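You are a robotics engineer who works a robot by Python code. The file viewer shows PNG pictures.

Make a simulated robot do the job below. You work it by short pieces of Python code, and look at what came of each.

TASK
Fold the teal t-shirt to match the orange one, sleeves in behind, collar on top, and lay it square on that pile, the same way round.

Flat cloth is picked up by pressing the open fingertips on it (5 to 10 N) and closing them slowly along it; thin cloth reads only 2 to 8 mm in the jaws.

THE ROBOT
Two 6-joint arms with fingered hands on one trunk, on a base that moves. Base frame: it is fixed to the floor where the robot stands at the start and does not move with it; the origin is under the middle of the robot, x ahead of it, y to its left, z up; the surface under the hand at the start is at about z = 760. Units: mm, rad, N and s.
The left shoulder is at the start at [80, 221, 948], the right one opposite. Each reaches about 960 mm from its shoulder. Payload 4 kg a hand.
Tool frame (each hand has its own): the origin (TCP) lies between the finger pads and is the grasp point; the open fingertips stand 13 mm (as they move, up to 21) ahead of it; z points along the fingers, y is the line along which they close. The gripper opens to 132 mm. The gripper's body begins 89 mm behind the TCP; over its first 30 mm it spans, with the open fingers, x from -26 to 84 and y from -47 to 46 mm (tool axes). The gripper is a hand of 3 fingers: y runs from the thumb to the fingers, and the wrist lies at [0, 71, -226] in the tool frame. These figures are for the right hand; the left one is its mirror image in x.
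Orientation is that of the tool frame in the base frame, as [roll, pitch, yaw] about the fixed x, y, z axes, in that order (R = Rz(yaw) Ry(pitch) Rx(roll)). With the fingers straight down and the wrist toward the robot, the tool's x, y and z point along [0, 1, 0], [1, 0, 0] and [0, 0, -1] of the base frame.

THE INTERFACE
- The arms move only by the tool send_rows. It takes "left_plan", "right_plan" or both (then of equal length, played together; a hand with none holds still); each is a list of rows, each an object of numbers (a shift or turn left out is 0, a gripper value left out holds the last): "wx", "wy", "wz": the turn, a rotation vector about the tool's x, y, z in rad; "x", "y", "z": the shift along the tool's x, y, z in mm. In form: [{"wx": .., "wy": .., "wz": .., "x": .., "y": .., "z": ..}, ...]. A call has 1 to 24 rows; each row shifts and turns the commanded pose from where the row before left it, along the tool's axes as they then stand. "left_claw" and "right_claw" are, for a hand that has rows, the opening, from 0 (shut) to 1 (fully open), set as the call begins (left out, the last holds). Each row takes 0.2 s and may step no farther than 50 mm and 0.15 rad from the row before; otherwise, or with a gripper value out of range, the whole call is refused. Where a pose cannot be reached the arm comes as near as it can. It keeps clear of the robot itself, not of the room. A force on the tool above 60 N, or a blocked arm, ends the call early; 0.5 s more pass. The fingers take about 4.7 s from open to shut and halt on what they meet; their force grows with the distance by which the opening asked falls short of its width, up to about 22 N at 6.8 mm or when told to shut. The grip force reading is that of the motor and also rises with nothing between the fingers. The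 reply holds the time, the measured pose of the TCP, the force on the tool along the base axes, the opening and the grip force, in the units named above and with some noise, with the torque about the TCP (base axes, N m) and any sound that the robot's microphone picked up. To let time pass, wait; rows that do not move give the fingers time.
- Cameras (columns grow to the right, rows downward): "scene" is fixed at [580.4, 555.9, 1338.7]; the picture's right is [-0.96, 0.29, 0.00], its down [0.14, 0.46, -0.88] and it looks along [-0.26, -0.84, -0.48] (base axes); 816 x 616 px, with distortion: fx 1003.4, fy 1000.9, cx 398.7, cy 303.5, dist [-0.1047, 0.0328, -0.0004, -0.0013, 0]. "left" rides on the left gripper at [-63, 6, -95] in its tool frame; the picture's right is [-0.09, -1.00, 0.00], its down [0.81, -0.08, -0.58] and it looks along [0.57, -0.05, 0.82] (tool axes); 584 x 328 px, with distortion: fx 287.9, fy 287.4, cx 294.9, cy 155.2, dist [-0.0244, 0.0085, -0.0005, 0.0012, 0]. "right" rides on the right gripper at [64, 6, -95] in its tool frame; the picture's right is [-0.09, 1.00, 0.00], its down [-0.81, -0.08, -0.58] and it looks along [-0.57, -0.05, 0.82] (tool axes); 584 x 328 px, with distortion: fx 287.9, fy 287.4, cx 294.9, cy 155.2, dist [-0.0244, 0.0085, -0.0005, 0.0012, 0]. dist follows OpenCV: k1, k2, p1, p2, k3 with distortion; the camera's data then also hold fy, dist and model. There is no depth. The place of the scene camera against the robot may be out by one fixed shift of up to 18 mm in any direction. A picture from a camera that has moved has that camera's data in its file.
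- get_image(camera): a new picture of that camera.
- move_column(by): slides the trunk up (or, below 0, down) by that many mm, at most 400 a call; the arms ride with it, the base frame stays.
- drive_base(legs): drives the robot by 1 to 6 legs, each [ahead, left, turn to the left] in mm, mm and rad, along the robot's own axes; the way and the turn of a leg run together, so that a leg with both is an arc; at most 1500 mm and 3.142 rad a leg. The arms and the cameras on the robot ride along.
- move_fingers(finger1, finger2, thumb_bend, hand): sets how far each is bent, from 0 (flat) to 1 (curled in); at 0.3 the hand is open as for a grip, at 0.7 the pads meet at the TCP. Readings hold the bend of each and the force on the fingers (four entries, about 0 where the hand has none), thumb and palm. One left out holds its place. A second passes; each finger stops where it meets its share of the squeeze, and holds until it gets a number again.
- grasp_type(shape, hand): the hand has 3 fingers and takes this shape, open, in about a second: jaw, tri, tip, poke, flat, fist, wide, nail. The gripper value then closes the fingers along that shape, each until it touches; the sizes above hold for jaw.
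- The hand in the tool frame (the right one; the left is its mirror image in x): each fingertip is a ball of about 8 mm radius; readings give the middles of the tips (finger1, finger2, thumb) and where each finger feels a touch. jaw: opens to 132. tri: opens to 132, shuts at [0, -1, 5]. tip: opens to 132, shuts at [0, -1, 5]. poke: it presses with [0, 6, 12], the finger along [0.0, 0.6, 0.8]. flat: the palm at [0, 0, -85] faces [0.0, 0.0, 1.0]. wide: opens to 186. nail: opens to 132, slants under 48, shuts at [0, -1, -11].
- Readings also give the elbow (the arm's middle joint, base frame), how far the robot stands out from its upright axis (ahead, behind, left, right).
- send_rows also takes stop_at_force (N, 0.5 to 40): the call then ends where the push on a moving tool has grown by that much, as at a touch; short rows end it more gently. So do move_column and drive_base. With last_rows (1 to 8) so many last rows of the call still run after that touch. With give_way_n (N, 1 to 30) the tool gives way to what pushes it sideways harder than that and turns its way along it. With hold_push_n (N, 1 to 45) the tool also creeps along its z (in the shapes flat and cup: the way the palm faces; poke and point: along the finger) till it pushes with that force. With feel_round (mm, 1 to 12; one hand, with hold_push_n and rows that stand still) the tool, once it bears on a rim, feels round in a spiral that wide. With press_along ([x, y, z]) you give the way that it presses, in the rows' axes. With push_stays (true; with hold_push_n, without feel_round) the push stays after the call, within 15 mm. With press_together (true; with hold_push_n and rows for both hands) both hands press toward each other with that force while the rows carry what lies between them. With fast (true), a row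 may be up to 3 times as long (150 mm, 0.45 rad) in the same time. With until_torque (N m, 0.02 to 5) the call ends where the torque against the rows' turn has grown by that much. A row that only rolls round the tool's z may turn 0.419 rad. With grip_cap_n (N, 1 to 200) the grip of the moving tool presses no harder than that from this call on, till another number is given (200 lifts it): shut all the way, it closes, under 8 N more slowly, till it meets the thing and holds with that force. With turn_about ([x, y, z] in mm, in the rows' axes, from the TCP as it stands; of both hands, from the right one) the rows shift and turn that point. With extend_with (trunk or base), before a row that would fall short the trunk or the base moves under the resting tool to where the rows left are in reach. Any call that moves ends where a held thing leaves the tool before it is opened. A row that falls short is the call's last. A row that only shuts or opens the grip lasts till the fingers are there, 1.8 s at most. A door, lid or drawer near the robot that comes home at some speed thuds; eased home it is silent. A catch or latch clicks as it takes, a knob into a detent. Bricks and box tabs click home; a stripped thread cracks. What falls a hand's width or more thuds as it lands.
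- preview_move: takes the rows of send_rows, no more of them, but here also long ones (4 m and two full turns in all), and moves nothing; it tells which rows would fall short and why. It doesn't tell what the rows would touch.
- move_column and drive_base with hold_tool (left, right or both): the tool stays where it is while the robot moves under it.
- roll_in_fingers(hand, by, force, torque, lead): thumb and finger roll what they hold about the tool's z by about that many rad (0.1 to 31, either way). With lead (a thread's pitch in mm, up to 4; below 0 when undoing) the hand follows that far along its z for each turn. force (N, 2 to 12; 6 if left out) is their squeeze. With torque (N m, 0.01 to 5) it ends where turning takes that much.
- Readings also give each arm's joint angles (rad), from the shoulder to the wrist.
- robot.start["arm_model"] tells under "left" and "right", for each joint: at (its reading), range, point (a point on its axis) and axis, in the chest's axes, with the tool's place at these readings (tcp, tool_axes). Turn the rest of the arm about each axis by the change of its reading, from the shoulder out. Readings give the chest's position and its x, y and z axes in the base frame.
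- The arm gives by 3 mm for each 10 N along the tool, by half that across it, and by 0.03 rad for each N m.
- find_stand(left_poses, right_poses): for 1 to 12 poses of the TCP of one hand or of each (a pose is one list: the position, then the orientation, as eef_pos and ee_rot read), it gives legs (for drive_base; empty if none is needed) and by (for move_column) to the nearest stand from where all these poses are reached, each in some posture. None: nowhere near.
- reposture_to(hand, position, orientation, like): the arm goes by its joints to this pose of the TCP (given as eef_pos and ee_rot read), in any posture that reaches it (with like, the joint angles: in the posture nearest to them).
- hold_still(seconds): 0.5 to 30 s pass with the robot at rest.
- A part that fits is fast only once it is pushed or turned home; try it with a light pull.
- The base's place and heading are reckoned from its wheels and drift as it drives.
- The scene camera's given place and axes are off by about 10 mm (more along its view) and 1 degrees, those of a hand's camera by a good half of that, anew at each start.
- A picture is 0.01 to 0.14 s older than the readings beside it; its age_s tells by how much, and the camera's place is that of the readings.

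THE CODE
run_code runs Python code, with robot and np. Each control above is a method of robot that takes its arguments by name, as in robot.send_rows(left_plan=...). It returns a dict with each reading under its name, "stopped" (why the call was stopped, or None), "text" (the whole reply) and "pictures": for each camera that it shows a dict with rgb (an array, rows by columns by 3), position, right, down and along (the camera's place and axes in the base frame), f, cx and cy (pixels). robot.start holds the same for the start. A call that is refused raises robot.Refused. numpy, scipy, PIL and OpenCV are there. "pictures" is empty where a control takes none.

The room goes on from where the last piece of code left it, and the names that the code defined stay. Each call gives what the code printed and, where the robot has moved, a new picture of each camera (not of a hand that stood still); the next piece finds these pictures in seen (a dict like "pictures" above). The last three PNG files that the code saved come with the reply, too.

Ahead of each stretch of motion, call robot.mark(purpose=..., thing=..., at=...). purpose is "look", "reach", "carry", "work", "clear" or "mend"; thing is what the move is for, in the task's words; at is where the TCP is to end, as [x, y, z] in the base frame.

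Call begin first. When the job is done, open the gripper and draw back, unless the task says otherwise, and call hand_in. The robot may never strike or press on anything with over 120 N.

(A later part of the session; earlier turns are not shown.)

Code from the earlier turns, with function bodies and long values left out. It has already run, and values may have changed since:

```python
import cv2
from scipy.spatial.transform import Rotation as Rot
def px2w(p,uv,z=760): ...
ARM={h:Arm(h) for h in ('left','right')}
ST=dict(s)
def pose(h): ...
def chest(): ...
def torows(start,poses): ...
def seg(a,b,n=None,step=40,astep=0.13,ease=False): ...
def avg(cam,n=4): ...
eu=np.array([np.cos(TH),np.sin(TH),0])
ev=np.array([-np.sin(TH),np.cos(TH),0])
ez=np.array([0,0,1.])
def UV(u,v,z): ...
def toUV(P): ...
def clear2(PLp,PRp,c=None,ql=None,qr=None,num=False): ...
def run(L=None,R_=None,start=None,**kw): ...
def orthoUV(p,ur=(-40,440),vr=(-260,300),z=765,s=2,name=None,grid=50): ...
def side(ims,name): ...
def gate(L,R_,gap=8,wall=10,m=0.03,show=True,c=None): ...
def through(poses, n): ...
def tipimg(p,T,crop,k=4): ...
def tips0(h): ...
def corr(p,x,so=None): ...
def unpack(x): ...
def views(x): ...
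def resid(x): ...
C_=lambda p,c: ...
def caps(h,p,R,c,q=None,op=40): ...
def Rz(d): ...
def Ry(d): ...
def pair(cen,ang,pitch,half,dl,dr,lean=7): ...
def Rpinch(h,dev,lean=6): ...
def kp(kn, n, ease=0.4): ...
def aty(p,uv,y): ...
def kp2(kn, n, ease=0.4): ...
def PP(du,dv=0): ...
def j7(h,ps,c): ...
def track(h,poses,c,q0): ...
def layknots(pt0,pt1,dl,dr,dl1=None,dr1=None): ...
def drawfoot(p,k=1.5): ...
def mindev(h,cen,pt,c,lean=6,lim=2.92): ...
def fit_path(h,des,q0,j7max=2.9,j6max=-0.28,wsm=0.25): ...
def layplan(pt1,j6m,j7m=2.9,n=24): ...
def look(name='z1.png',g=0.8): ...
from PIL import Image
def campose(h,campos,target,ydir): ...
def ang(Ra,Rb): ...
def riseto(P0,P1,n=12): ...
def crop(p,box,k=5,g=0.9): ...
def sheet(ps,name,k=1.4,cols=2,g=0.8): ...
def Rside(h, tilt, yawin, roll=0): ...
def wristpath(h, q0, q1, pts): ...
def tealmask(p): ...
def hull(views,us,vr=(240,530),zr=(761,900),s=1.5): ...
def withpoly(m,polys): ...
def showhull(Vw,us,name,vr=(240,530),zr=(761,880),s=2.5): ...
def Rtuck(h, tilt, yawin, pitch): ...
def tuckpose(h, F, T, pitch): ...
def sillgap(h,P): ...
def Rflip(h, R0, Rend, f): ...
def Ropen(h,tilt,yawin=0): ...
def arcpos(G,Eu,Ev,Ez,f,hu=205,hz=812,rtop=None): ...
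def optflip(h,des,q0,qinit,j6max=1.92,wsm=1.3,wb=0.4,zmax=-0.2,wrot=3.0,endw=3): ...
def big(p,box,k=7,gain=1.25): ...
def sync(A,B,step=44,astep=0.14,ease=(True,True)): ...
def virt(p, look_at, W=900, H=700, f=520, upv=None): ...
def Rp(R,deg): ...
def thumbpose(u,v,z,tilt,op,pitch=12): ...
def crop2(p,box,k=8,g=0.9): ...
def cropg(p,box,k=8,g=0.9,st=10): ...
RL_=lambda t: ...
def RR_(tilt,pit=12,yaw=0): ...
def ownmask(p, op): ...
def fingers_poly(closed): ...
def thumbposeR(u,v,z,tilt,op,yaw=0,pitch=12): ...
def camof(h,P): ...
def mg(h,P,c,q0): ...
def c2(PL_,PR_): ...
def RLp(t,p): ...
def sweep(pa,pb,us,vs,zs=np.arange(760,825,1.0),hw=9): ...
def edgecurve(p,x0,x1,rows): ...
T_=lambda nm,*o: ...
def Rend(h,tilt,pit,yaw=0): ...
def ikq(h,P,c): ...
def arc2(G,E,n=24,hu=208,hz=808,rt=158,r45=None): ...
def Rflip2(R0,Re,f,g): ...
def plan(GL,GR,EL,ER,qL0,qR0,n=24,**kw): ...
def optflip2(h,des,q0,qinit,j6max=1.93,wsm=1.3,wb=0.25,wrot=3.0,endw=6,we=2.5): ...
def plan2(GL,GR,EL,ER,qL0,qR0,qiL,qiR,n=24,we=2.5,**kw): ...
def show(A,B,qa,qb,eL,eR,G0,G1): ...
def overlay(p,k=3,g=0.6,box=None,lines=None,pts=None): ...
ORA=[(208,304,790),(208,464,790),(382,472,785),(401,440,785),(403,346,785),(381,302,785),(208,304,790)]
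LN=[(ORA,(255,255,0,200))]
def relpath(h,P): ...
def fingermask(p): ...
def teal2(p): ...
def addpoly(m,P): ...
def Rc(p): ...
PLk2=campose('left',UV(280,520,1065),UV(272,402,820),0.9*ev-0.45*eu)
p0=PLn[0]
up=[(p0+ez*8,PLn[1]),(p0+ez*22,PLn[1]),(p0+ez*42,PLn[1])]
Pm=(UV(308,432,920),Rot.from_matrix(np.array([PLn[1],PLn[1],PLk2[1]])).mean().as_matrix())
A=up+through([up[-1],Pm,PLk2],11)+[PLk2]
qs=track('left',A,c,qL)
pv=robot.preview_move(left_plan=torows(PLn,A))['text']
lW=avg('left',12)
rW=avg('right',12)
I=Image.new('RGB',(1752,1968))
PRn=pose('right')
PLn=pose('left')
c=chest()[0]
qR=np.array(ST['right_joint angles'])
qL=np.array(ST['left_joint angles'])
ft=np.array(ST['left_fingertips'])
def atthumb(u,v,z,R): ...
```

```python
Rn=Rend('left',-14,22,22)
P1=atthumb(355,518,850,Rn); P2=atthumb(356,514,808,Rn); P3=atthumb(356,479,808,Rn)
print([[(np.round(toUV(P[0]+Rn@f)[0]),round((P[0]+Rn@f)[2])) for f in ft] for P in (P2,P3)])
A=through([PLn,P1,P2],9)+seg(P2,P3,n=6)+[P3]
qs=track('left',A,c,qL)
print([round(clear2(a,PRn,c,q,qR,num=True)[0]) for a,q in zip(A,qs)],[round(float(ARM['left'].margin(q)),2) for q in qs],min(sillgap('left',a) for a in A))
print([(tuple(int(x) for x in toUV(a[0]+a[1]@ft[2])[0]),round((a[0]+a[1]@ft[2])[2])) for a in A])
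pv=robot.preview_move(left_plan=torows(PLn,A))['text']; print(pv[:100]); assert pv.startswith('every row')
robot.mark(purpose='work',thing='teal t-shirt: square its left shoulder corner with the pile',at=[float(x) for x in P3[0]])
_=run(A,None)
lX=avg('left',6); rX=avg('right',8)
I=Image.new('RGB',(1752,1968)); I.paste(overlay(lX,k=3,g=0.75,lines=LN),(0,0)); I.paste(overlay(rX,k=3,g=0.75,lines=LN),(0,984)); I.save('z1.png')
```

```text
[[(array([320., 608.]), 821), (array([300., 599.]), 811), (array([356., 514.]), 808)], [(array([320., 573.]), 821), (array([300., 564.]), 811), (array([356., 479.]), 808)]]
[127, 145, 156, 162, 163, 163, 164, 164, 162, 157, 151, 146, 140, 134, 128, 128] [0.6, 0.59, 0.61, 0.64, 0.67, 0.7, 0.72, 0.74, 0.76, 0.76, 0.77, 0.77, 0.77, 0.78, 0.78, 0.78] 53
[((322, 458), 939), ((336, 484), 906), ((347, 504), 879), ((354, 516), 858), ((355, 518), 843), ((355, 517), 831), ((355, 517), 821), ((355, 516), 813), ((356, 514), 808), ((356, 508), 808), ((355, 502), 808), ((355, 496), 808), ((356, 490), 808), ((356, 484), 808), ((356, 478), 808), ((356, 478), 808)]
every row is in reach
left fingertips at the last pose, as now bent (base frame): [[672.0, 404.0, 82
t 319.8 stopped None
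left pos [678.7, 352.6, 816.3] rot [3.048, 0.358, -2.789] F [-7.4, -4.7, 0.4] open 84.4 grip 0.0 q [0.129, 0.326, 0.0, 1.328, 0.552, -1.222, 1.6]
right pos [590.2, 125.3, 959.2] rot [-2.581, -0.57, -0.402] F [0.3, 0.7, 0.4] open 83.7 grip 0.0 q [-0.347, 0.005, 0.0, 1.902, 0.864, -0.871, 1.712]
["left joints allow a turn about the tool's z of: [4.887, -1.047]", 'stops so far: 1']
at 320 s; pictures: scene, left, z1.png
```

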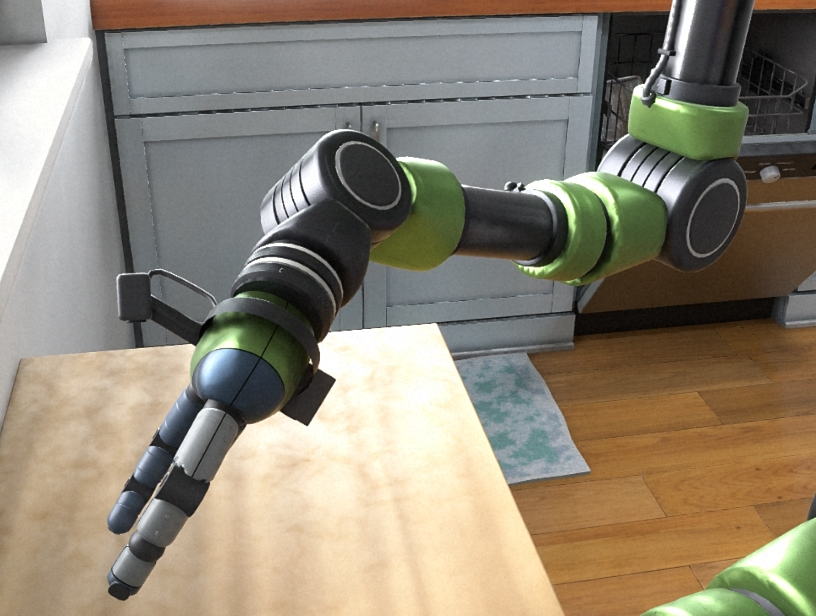

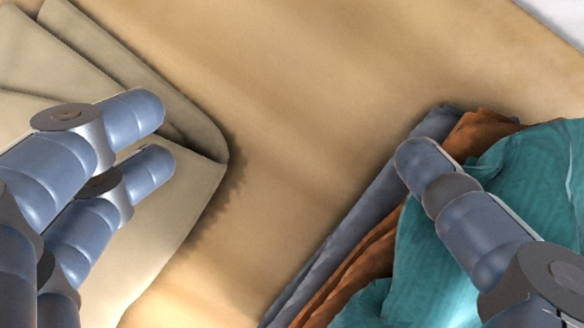

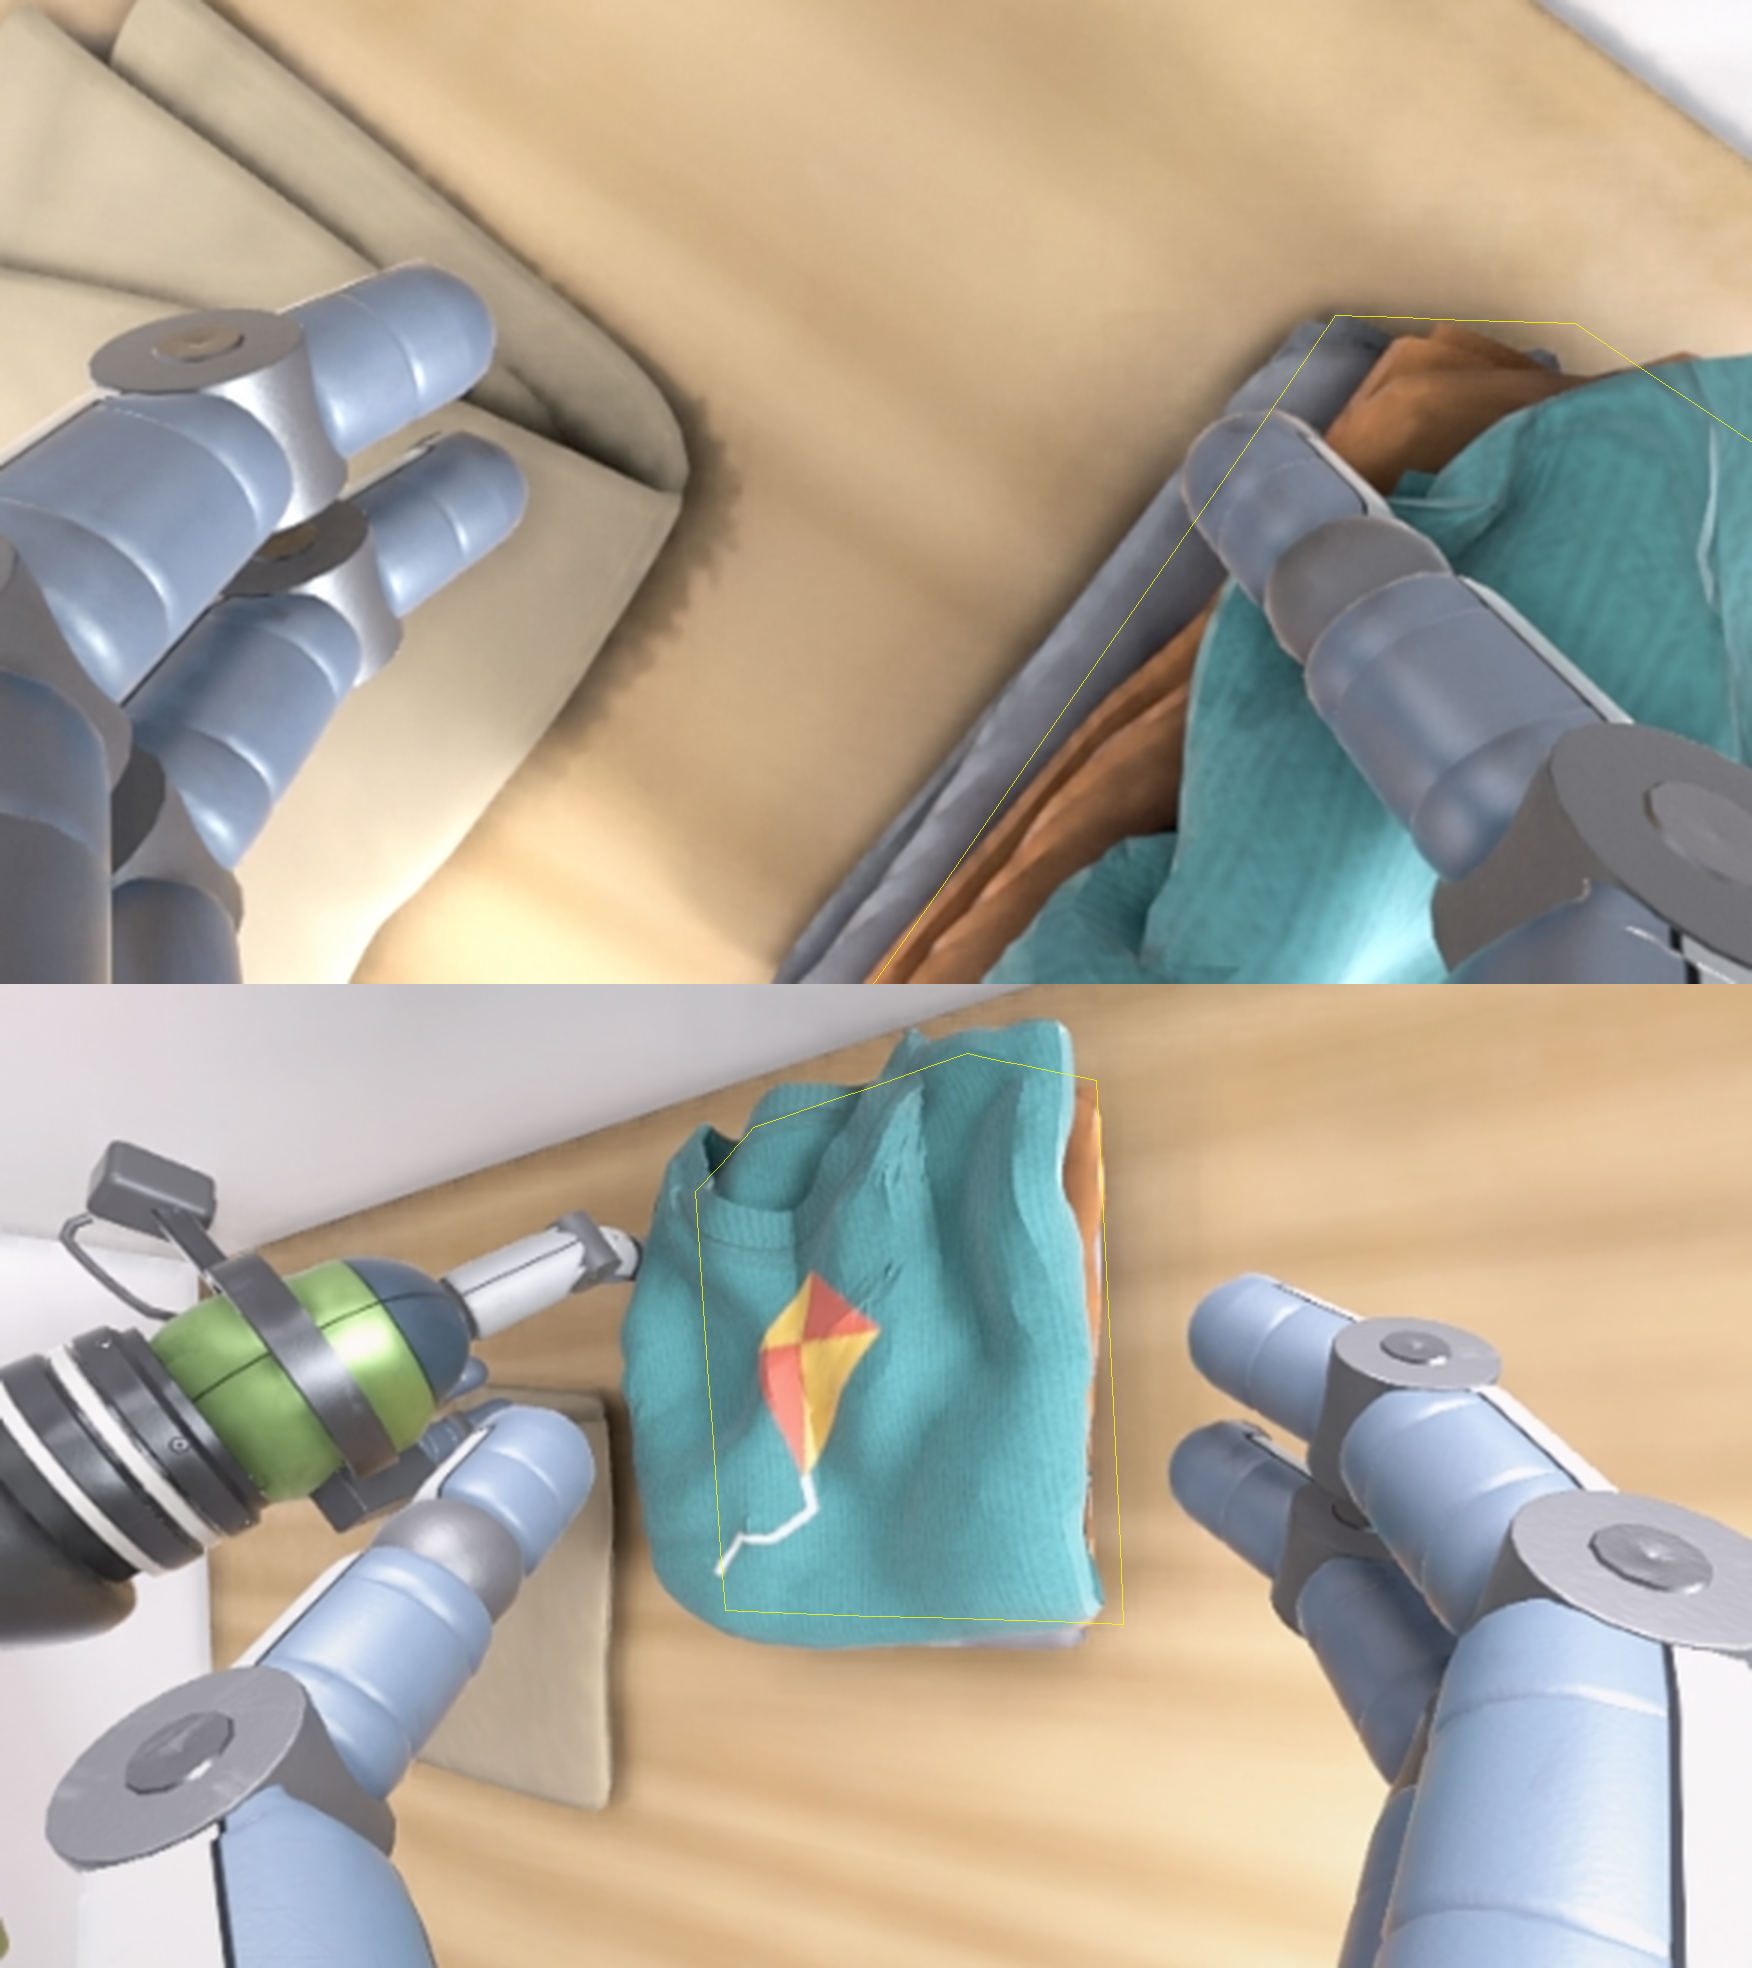

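```python
PRn=pose('right'); PLn=pose('left'); c=chest()[0]
qR=np.array(ST['right_joint angles']); qL=np.array(ST['left_joint angles'])
PLf=campose('left',UV(225,545,1100),UV(272,405,820),0.95*ev-0.3*eu); PRf=campose('right',UV(205,205,1085),UV(268,362,820),-ev)
print(np.round(toUV(PLf[0])[0]),round(PLf[0][2]),np.round(toUV(PRf[0])[0]),round(PRf[0][2]),c2(PLf,PRf),ang(PLn[1],PLf[1]),ang(PRn[1],PRf[1]))
p0,R0=PLn
# the thumb moves inward as the hand opens, so the hand backs off faster than that
back=[(p0+ev*8,R0),(p0+ev*20+ez*6,R0),(p0+ev*30+ez*22,R0)]
Pm=(UV(300,545,915),Rot.from_matrix(np.array([R0,R0,PLf[1]])).mean().as_matrix())
A=back+through([back[-1],Pm,PLf],10)+[PLf]
B=seg(PRn,PRf,n=13,ease=True)+[PRf]
qa=track('left',A,c,qL); qb=track('right',B,c,qR)
print([round(clear2(a,b,c,x,y,num=True)[0]) for a,b,x,y in zip(A,B,qa,qb)],min(ARM['left'].margin(q) for q in qa),min(ARM['right'].margin(q) for q in qb))
pv=robot.preview_move(left_plan=torows(PLn,A),right_plan=torows(PRn,B))['text']; print(pv[:100]); assert pv.startswith('every row')
robot.mark(purpose='clear',thing='teal t-shirt: draw back from the pile',at=[float(x) for x in PLf[0]])
_=run(A,B,left_claw=1.0,right_claw=1.0)
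lY=avg('left',12); rY=avg('right',12)
I=Image.new('RGB',(1752,1968)); I.paste(overlay(lY,k=3,g=0.75,lines=LN),(0,0)); I.paste(overlay(rY,k=3,g=0.75,lines=LN),(0,984)); I.save('z1.png')
side([orthoUV(p,ur=(150,440),vr=(250,520),z=822,s=3.2) for p in (lY,rY)],'o1.png')
```

```text
[244. 495.] 999 [230. 262.] 990 gap 153 th/th mL 0.54 mR 0.49 wall 177 132 | mL 0.54 mR 0.49 34.01943083914055 11.315535967314943
[137, 151, 161, 163, 166, 170, 174, 179, 182, 176, 169, 162, 153, 153] 0.5355754013550298 0.4945322287281959
every row is in reach
left fingertips at the last pose, as now bent (base frame): [[591.0, 381.0, 98
t 323.3 stopped None
left pos [588.2, 332.8, 999.5] rot [-2.626, 0.554, -2.642] F [-7.7, -6.3, 0.1] open 132.0 grip 0.0 q [0.384, 0.028, 0.0, 2.026, 1.161, -1.452, 1.541]
right pos [553.5, 102.4, 989.6] rot [-2.483, -0.75, -0.456] F [0.8, 0.5, 0.6] open 131.8 grip 0.1 q [-0.34, -0.159, 0.0, 2.072, 0.949, -0.789, 1.491]
["left joints allow a turn about the tool's z of: [0.873, -1.222]", "right joints allow a turn about the tool's z of: [0.524, -5.236]", 'stops so far: 1']
at 323 s; pictures: scene, right, left, z1.png, o1.png
```

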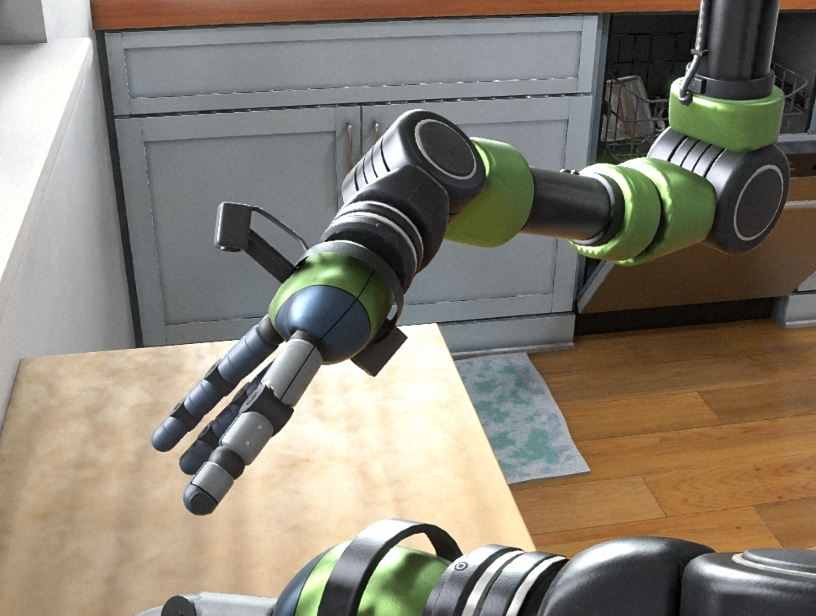

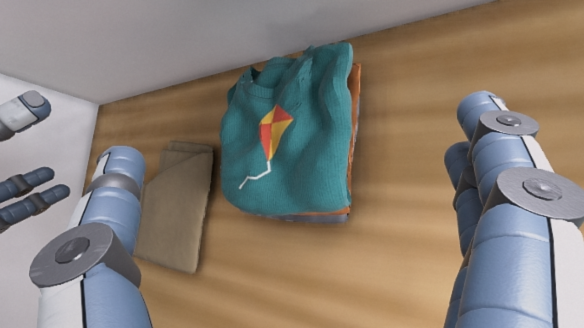

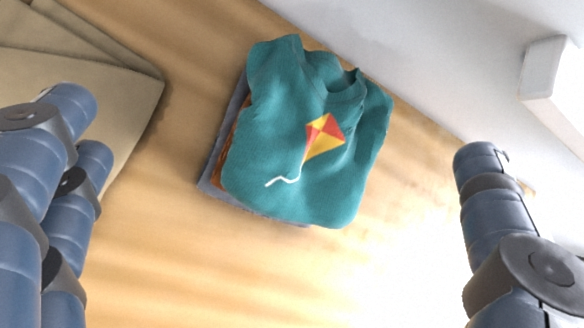

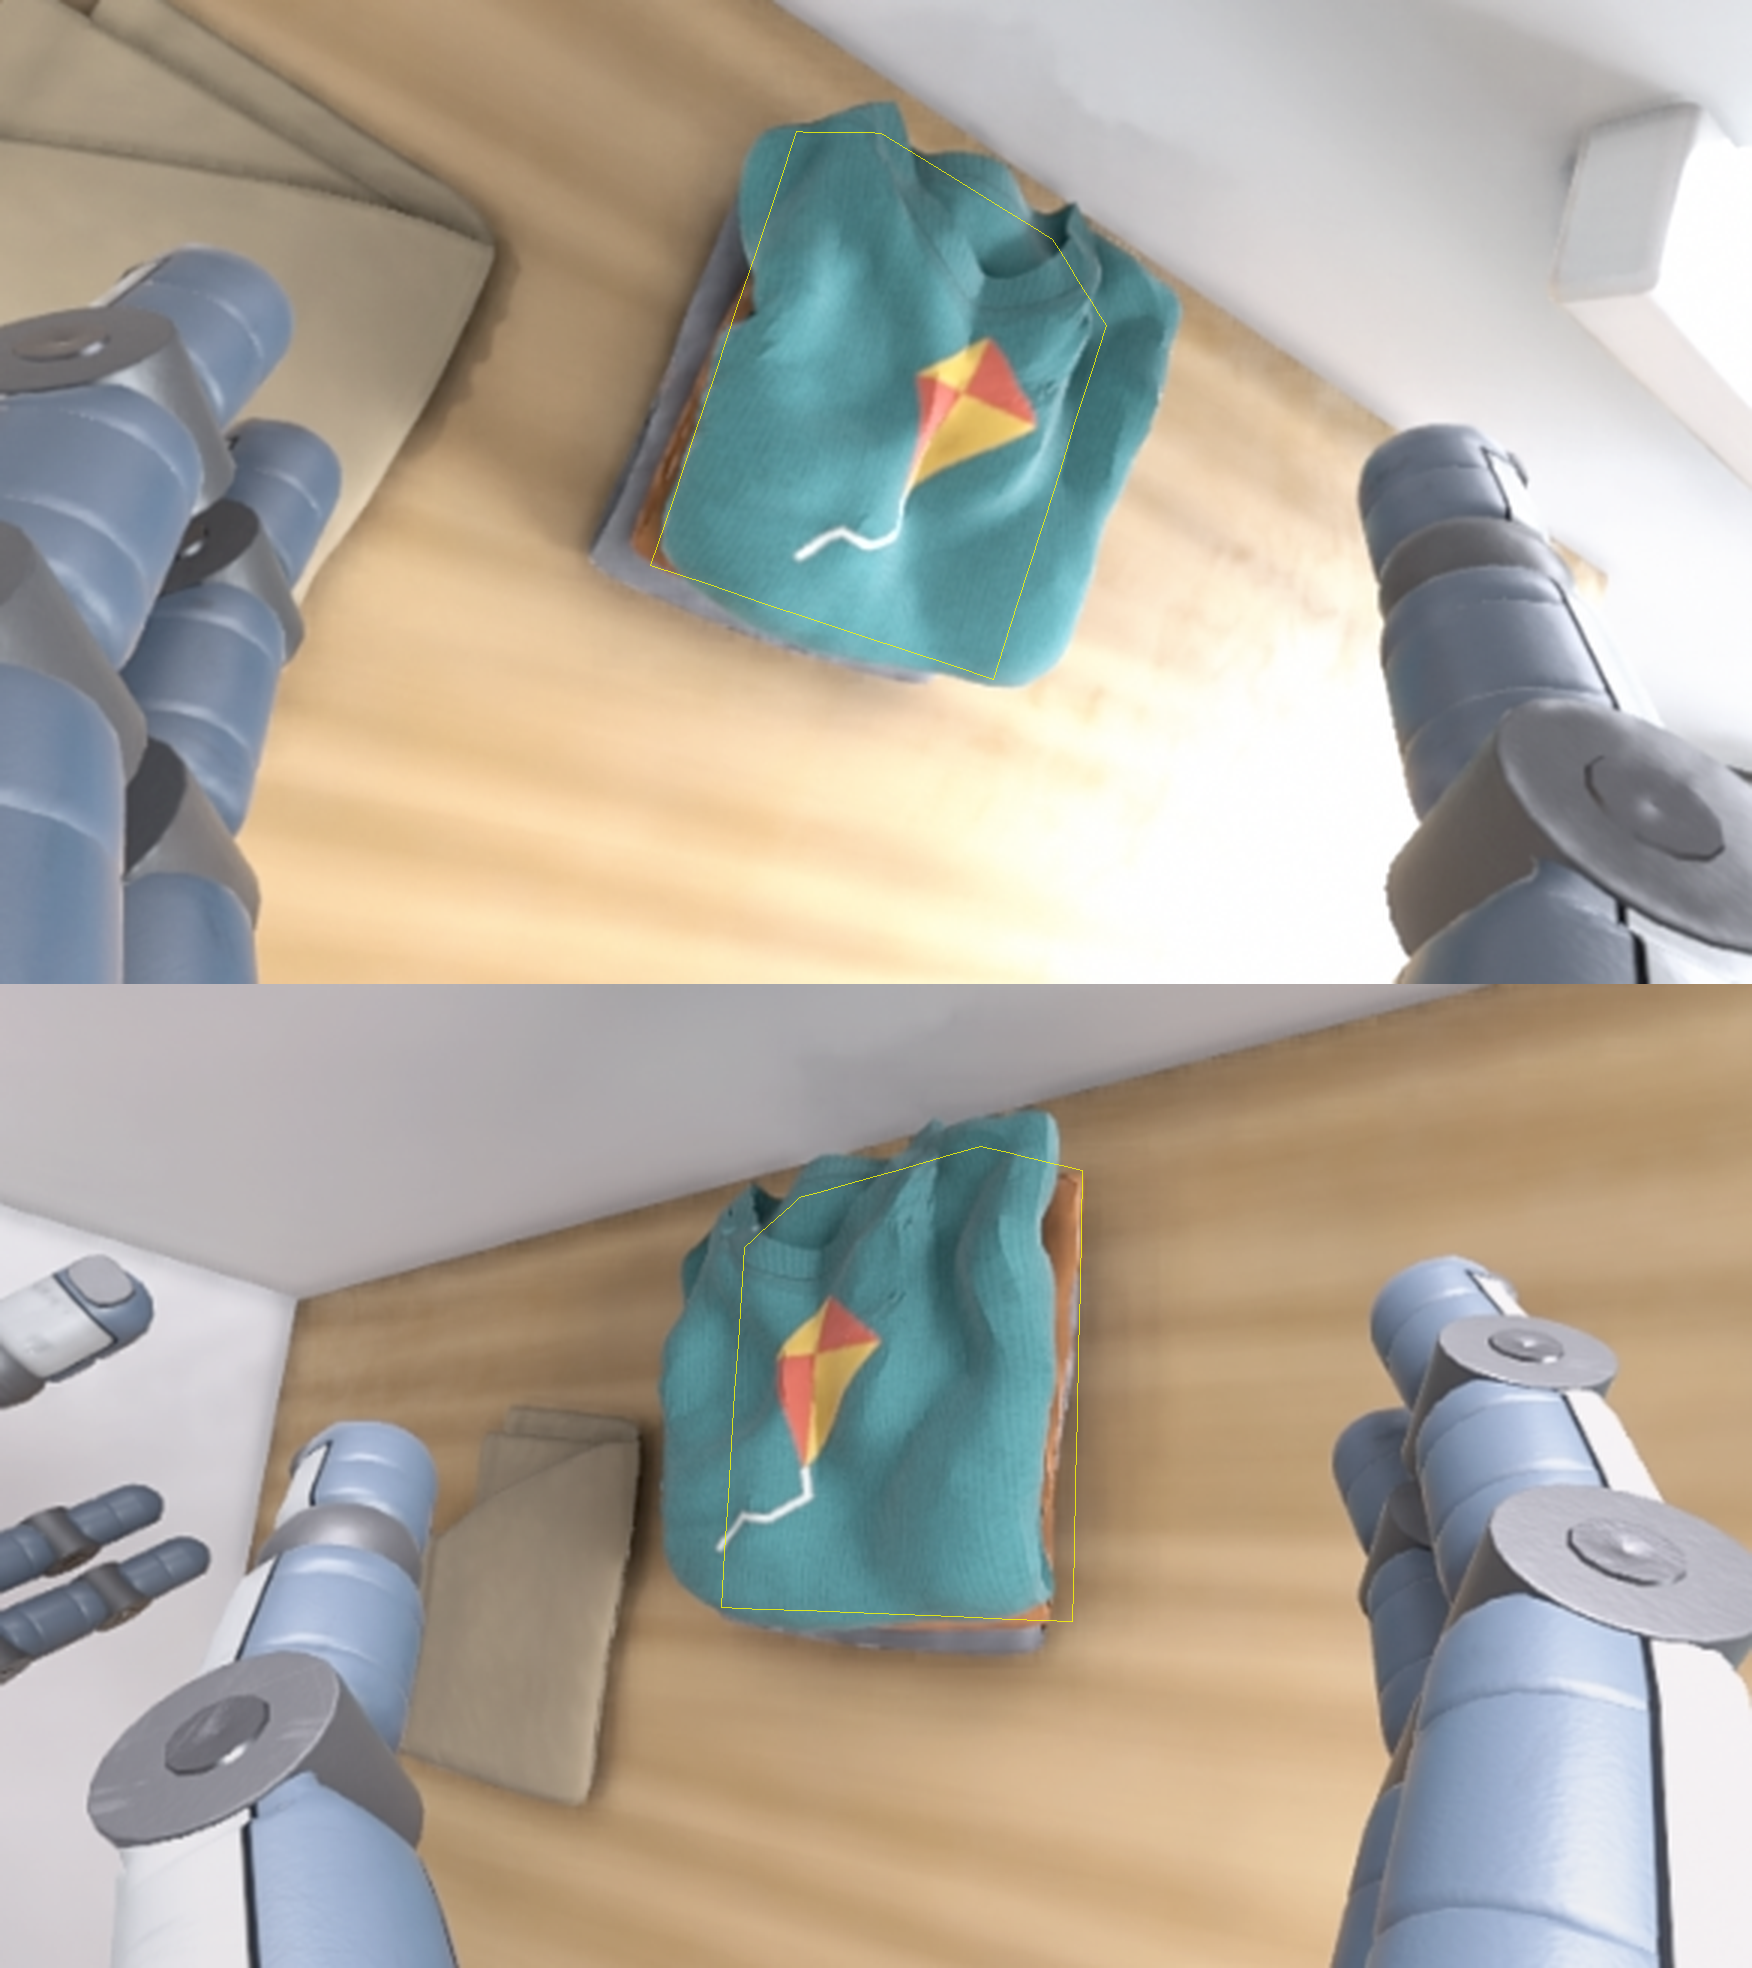

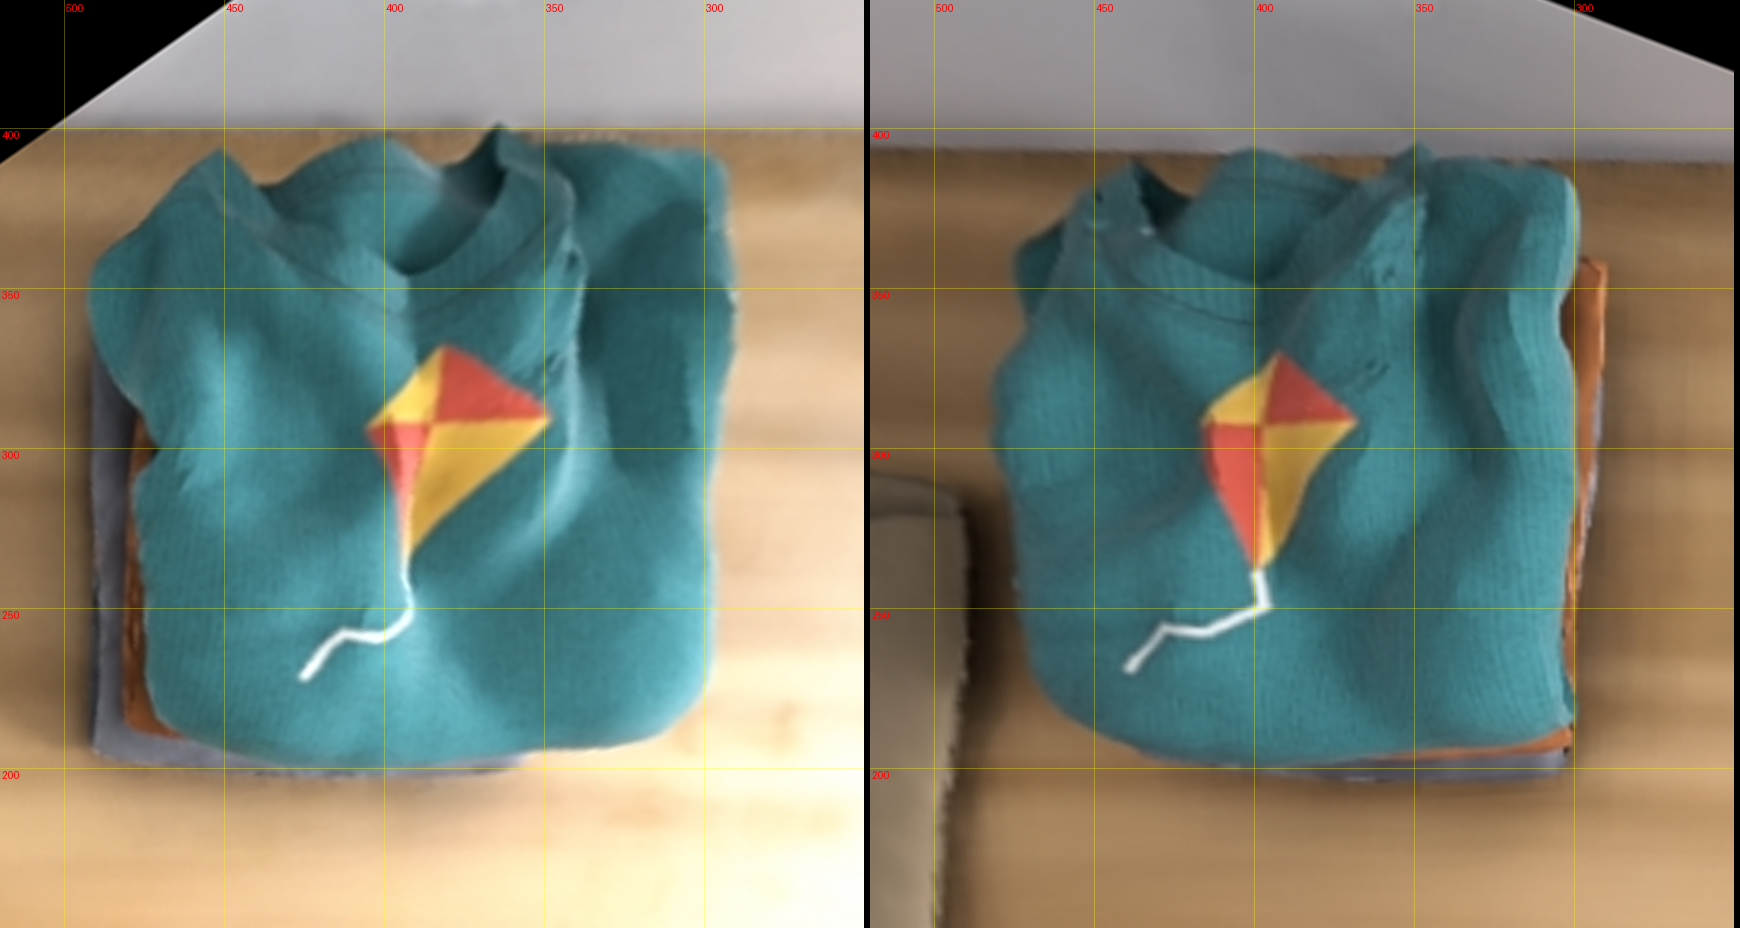

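```python
T_('kite top',(lY,(329.5,113)),(rY,(277.5,104.5)))
T_('kite right',(lY,(345,141.5)),(rY,(293.5,118.5)))
T_('string end',(lY,(265.5,185.5)),(rY,(239.5,188.5)))
T_('collar L',(lY,(298,34)),(rY,(251.5,67)))
T_('collar R',(lY,(357.5,68)),(rY,(311.5,45.5)))
T_('shoulder L',(lY,(250,50)),(rY,(227.5,93)))
T_('shoulder R',(lY,(392.5,98)),(rY,(350,43)))
Vw=[(lY,tealmask(lY)),(rY,tealmask(rY))]
us=np.arange(185,425,2); Hh=hull(Vw,us,(240,530),(806,830),1.0)
M=np.array([hh.any(0) for hh in Hh]); iu,iv=np.where(M); Pts=np.c_[us[iu],530-iv].astype(np.float32)
print('teal outline u',Pts[:,0].min(),Pts[:,0].max(),'v',Pts[:,1].min(),Pts[:,1].max(),'centre',Pts.mean(0),'rect',cv2.minAreaRect(Pts))
for u in (230,260,290,320,350,376): k=list(us).index(u+(u-185)%2); vv=530-np.where(M[k])[0]; print(u,vv.min(),vv.max())
print('orange rect',cv2.minAreaRect(np.array([(a,b) for a,b,_ in ORA],np.float32)))
l2=avg('left',8); print('change',np.abs(l2['rgb'].astype(float)-lY['rgb'])[tealmask(lY)].mean())
print('beige corner',[tuple(int(x) for x in toUV(px2w(lY,[(164,82)],z)[0])[0]) for z in (765,775)])
```

```text
kite top (array([327.3, 385.7]), np.float64(828.9), [(np.float64(-0.8), np.float64(1.2)), (np.float64(-0.2), np.float64(-1.3))])
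kite right (array([304.1, 358.4]), np.float64(836.4), [(np.float64(-0.5), np.float64(0.9)), (np.float64(-0.1), np.float64(-1.1))])
string end (array([228.4, 429.6]), np.float64(832.3), [(np.float64(0.2), np.float64(-0.5)), (np.float64(-0.1), np.float64(0.5))])
collar L (array([399. , 447.3]), np.float64(809.1), [(np.float64(-0.9), np.float64(1.4)), (np.float64(-0.3), np.float64(-1.3))])
collar R (array([406.9, 356. ]), np.float64(807.3), [(np.float64(-1.0), np.float64(1.3)), (np.float64(-0.3), np.float64(-1.6))])
shoulder L (array([361.8, 488.2]), np.float64(806.4), [(np.float64(2.8), np.float64(-4.3)), (np.float64(0.5), np.float64(3.8))])
shoulder R (array([387.4, 301.1]), np.float64(823.6), [(np.float64(-2.0), np.float64(2.4)), (np.float64(-0.5), np.float64(-3.7))])
teal outline u 201.0 405.0 v 298.0 488.0 centre [302.12 388.63] rect ((302.4361572265625, 390.813720703125), (202.19895935058594, 191.22853088378906), 2.337306022644043)
230 303 473
260 303 475
290 300 476
320 300 483
350 299 485
376 299 472
orange rect ((305.5, 387.0), (195.0, 170.0), 0.0)
change 0.6210688397902413
beige corner [(294, 551), (292, 551)]
at 323 s; pictures: none, as the robot has not moved
```

Request:
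hand_in()

```text
Handed in.
```

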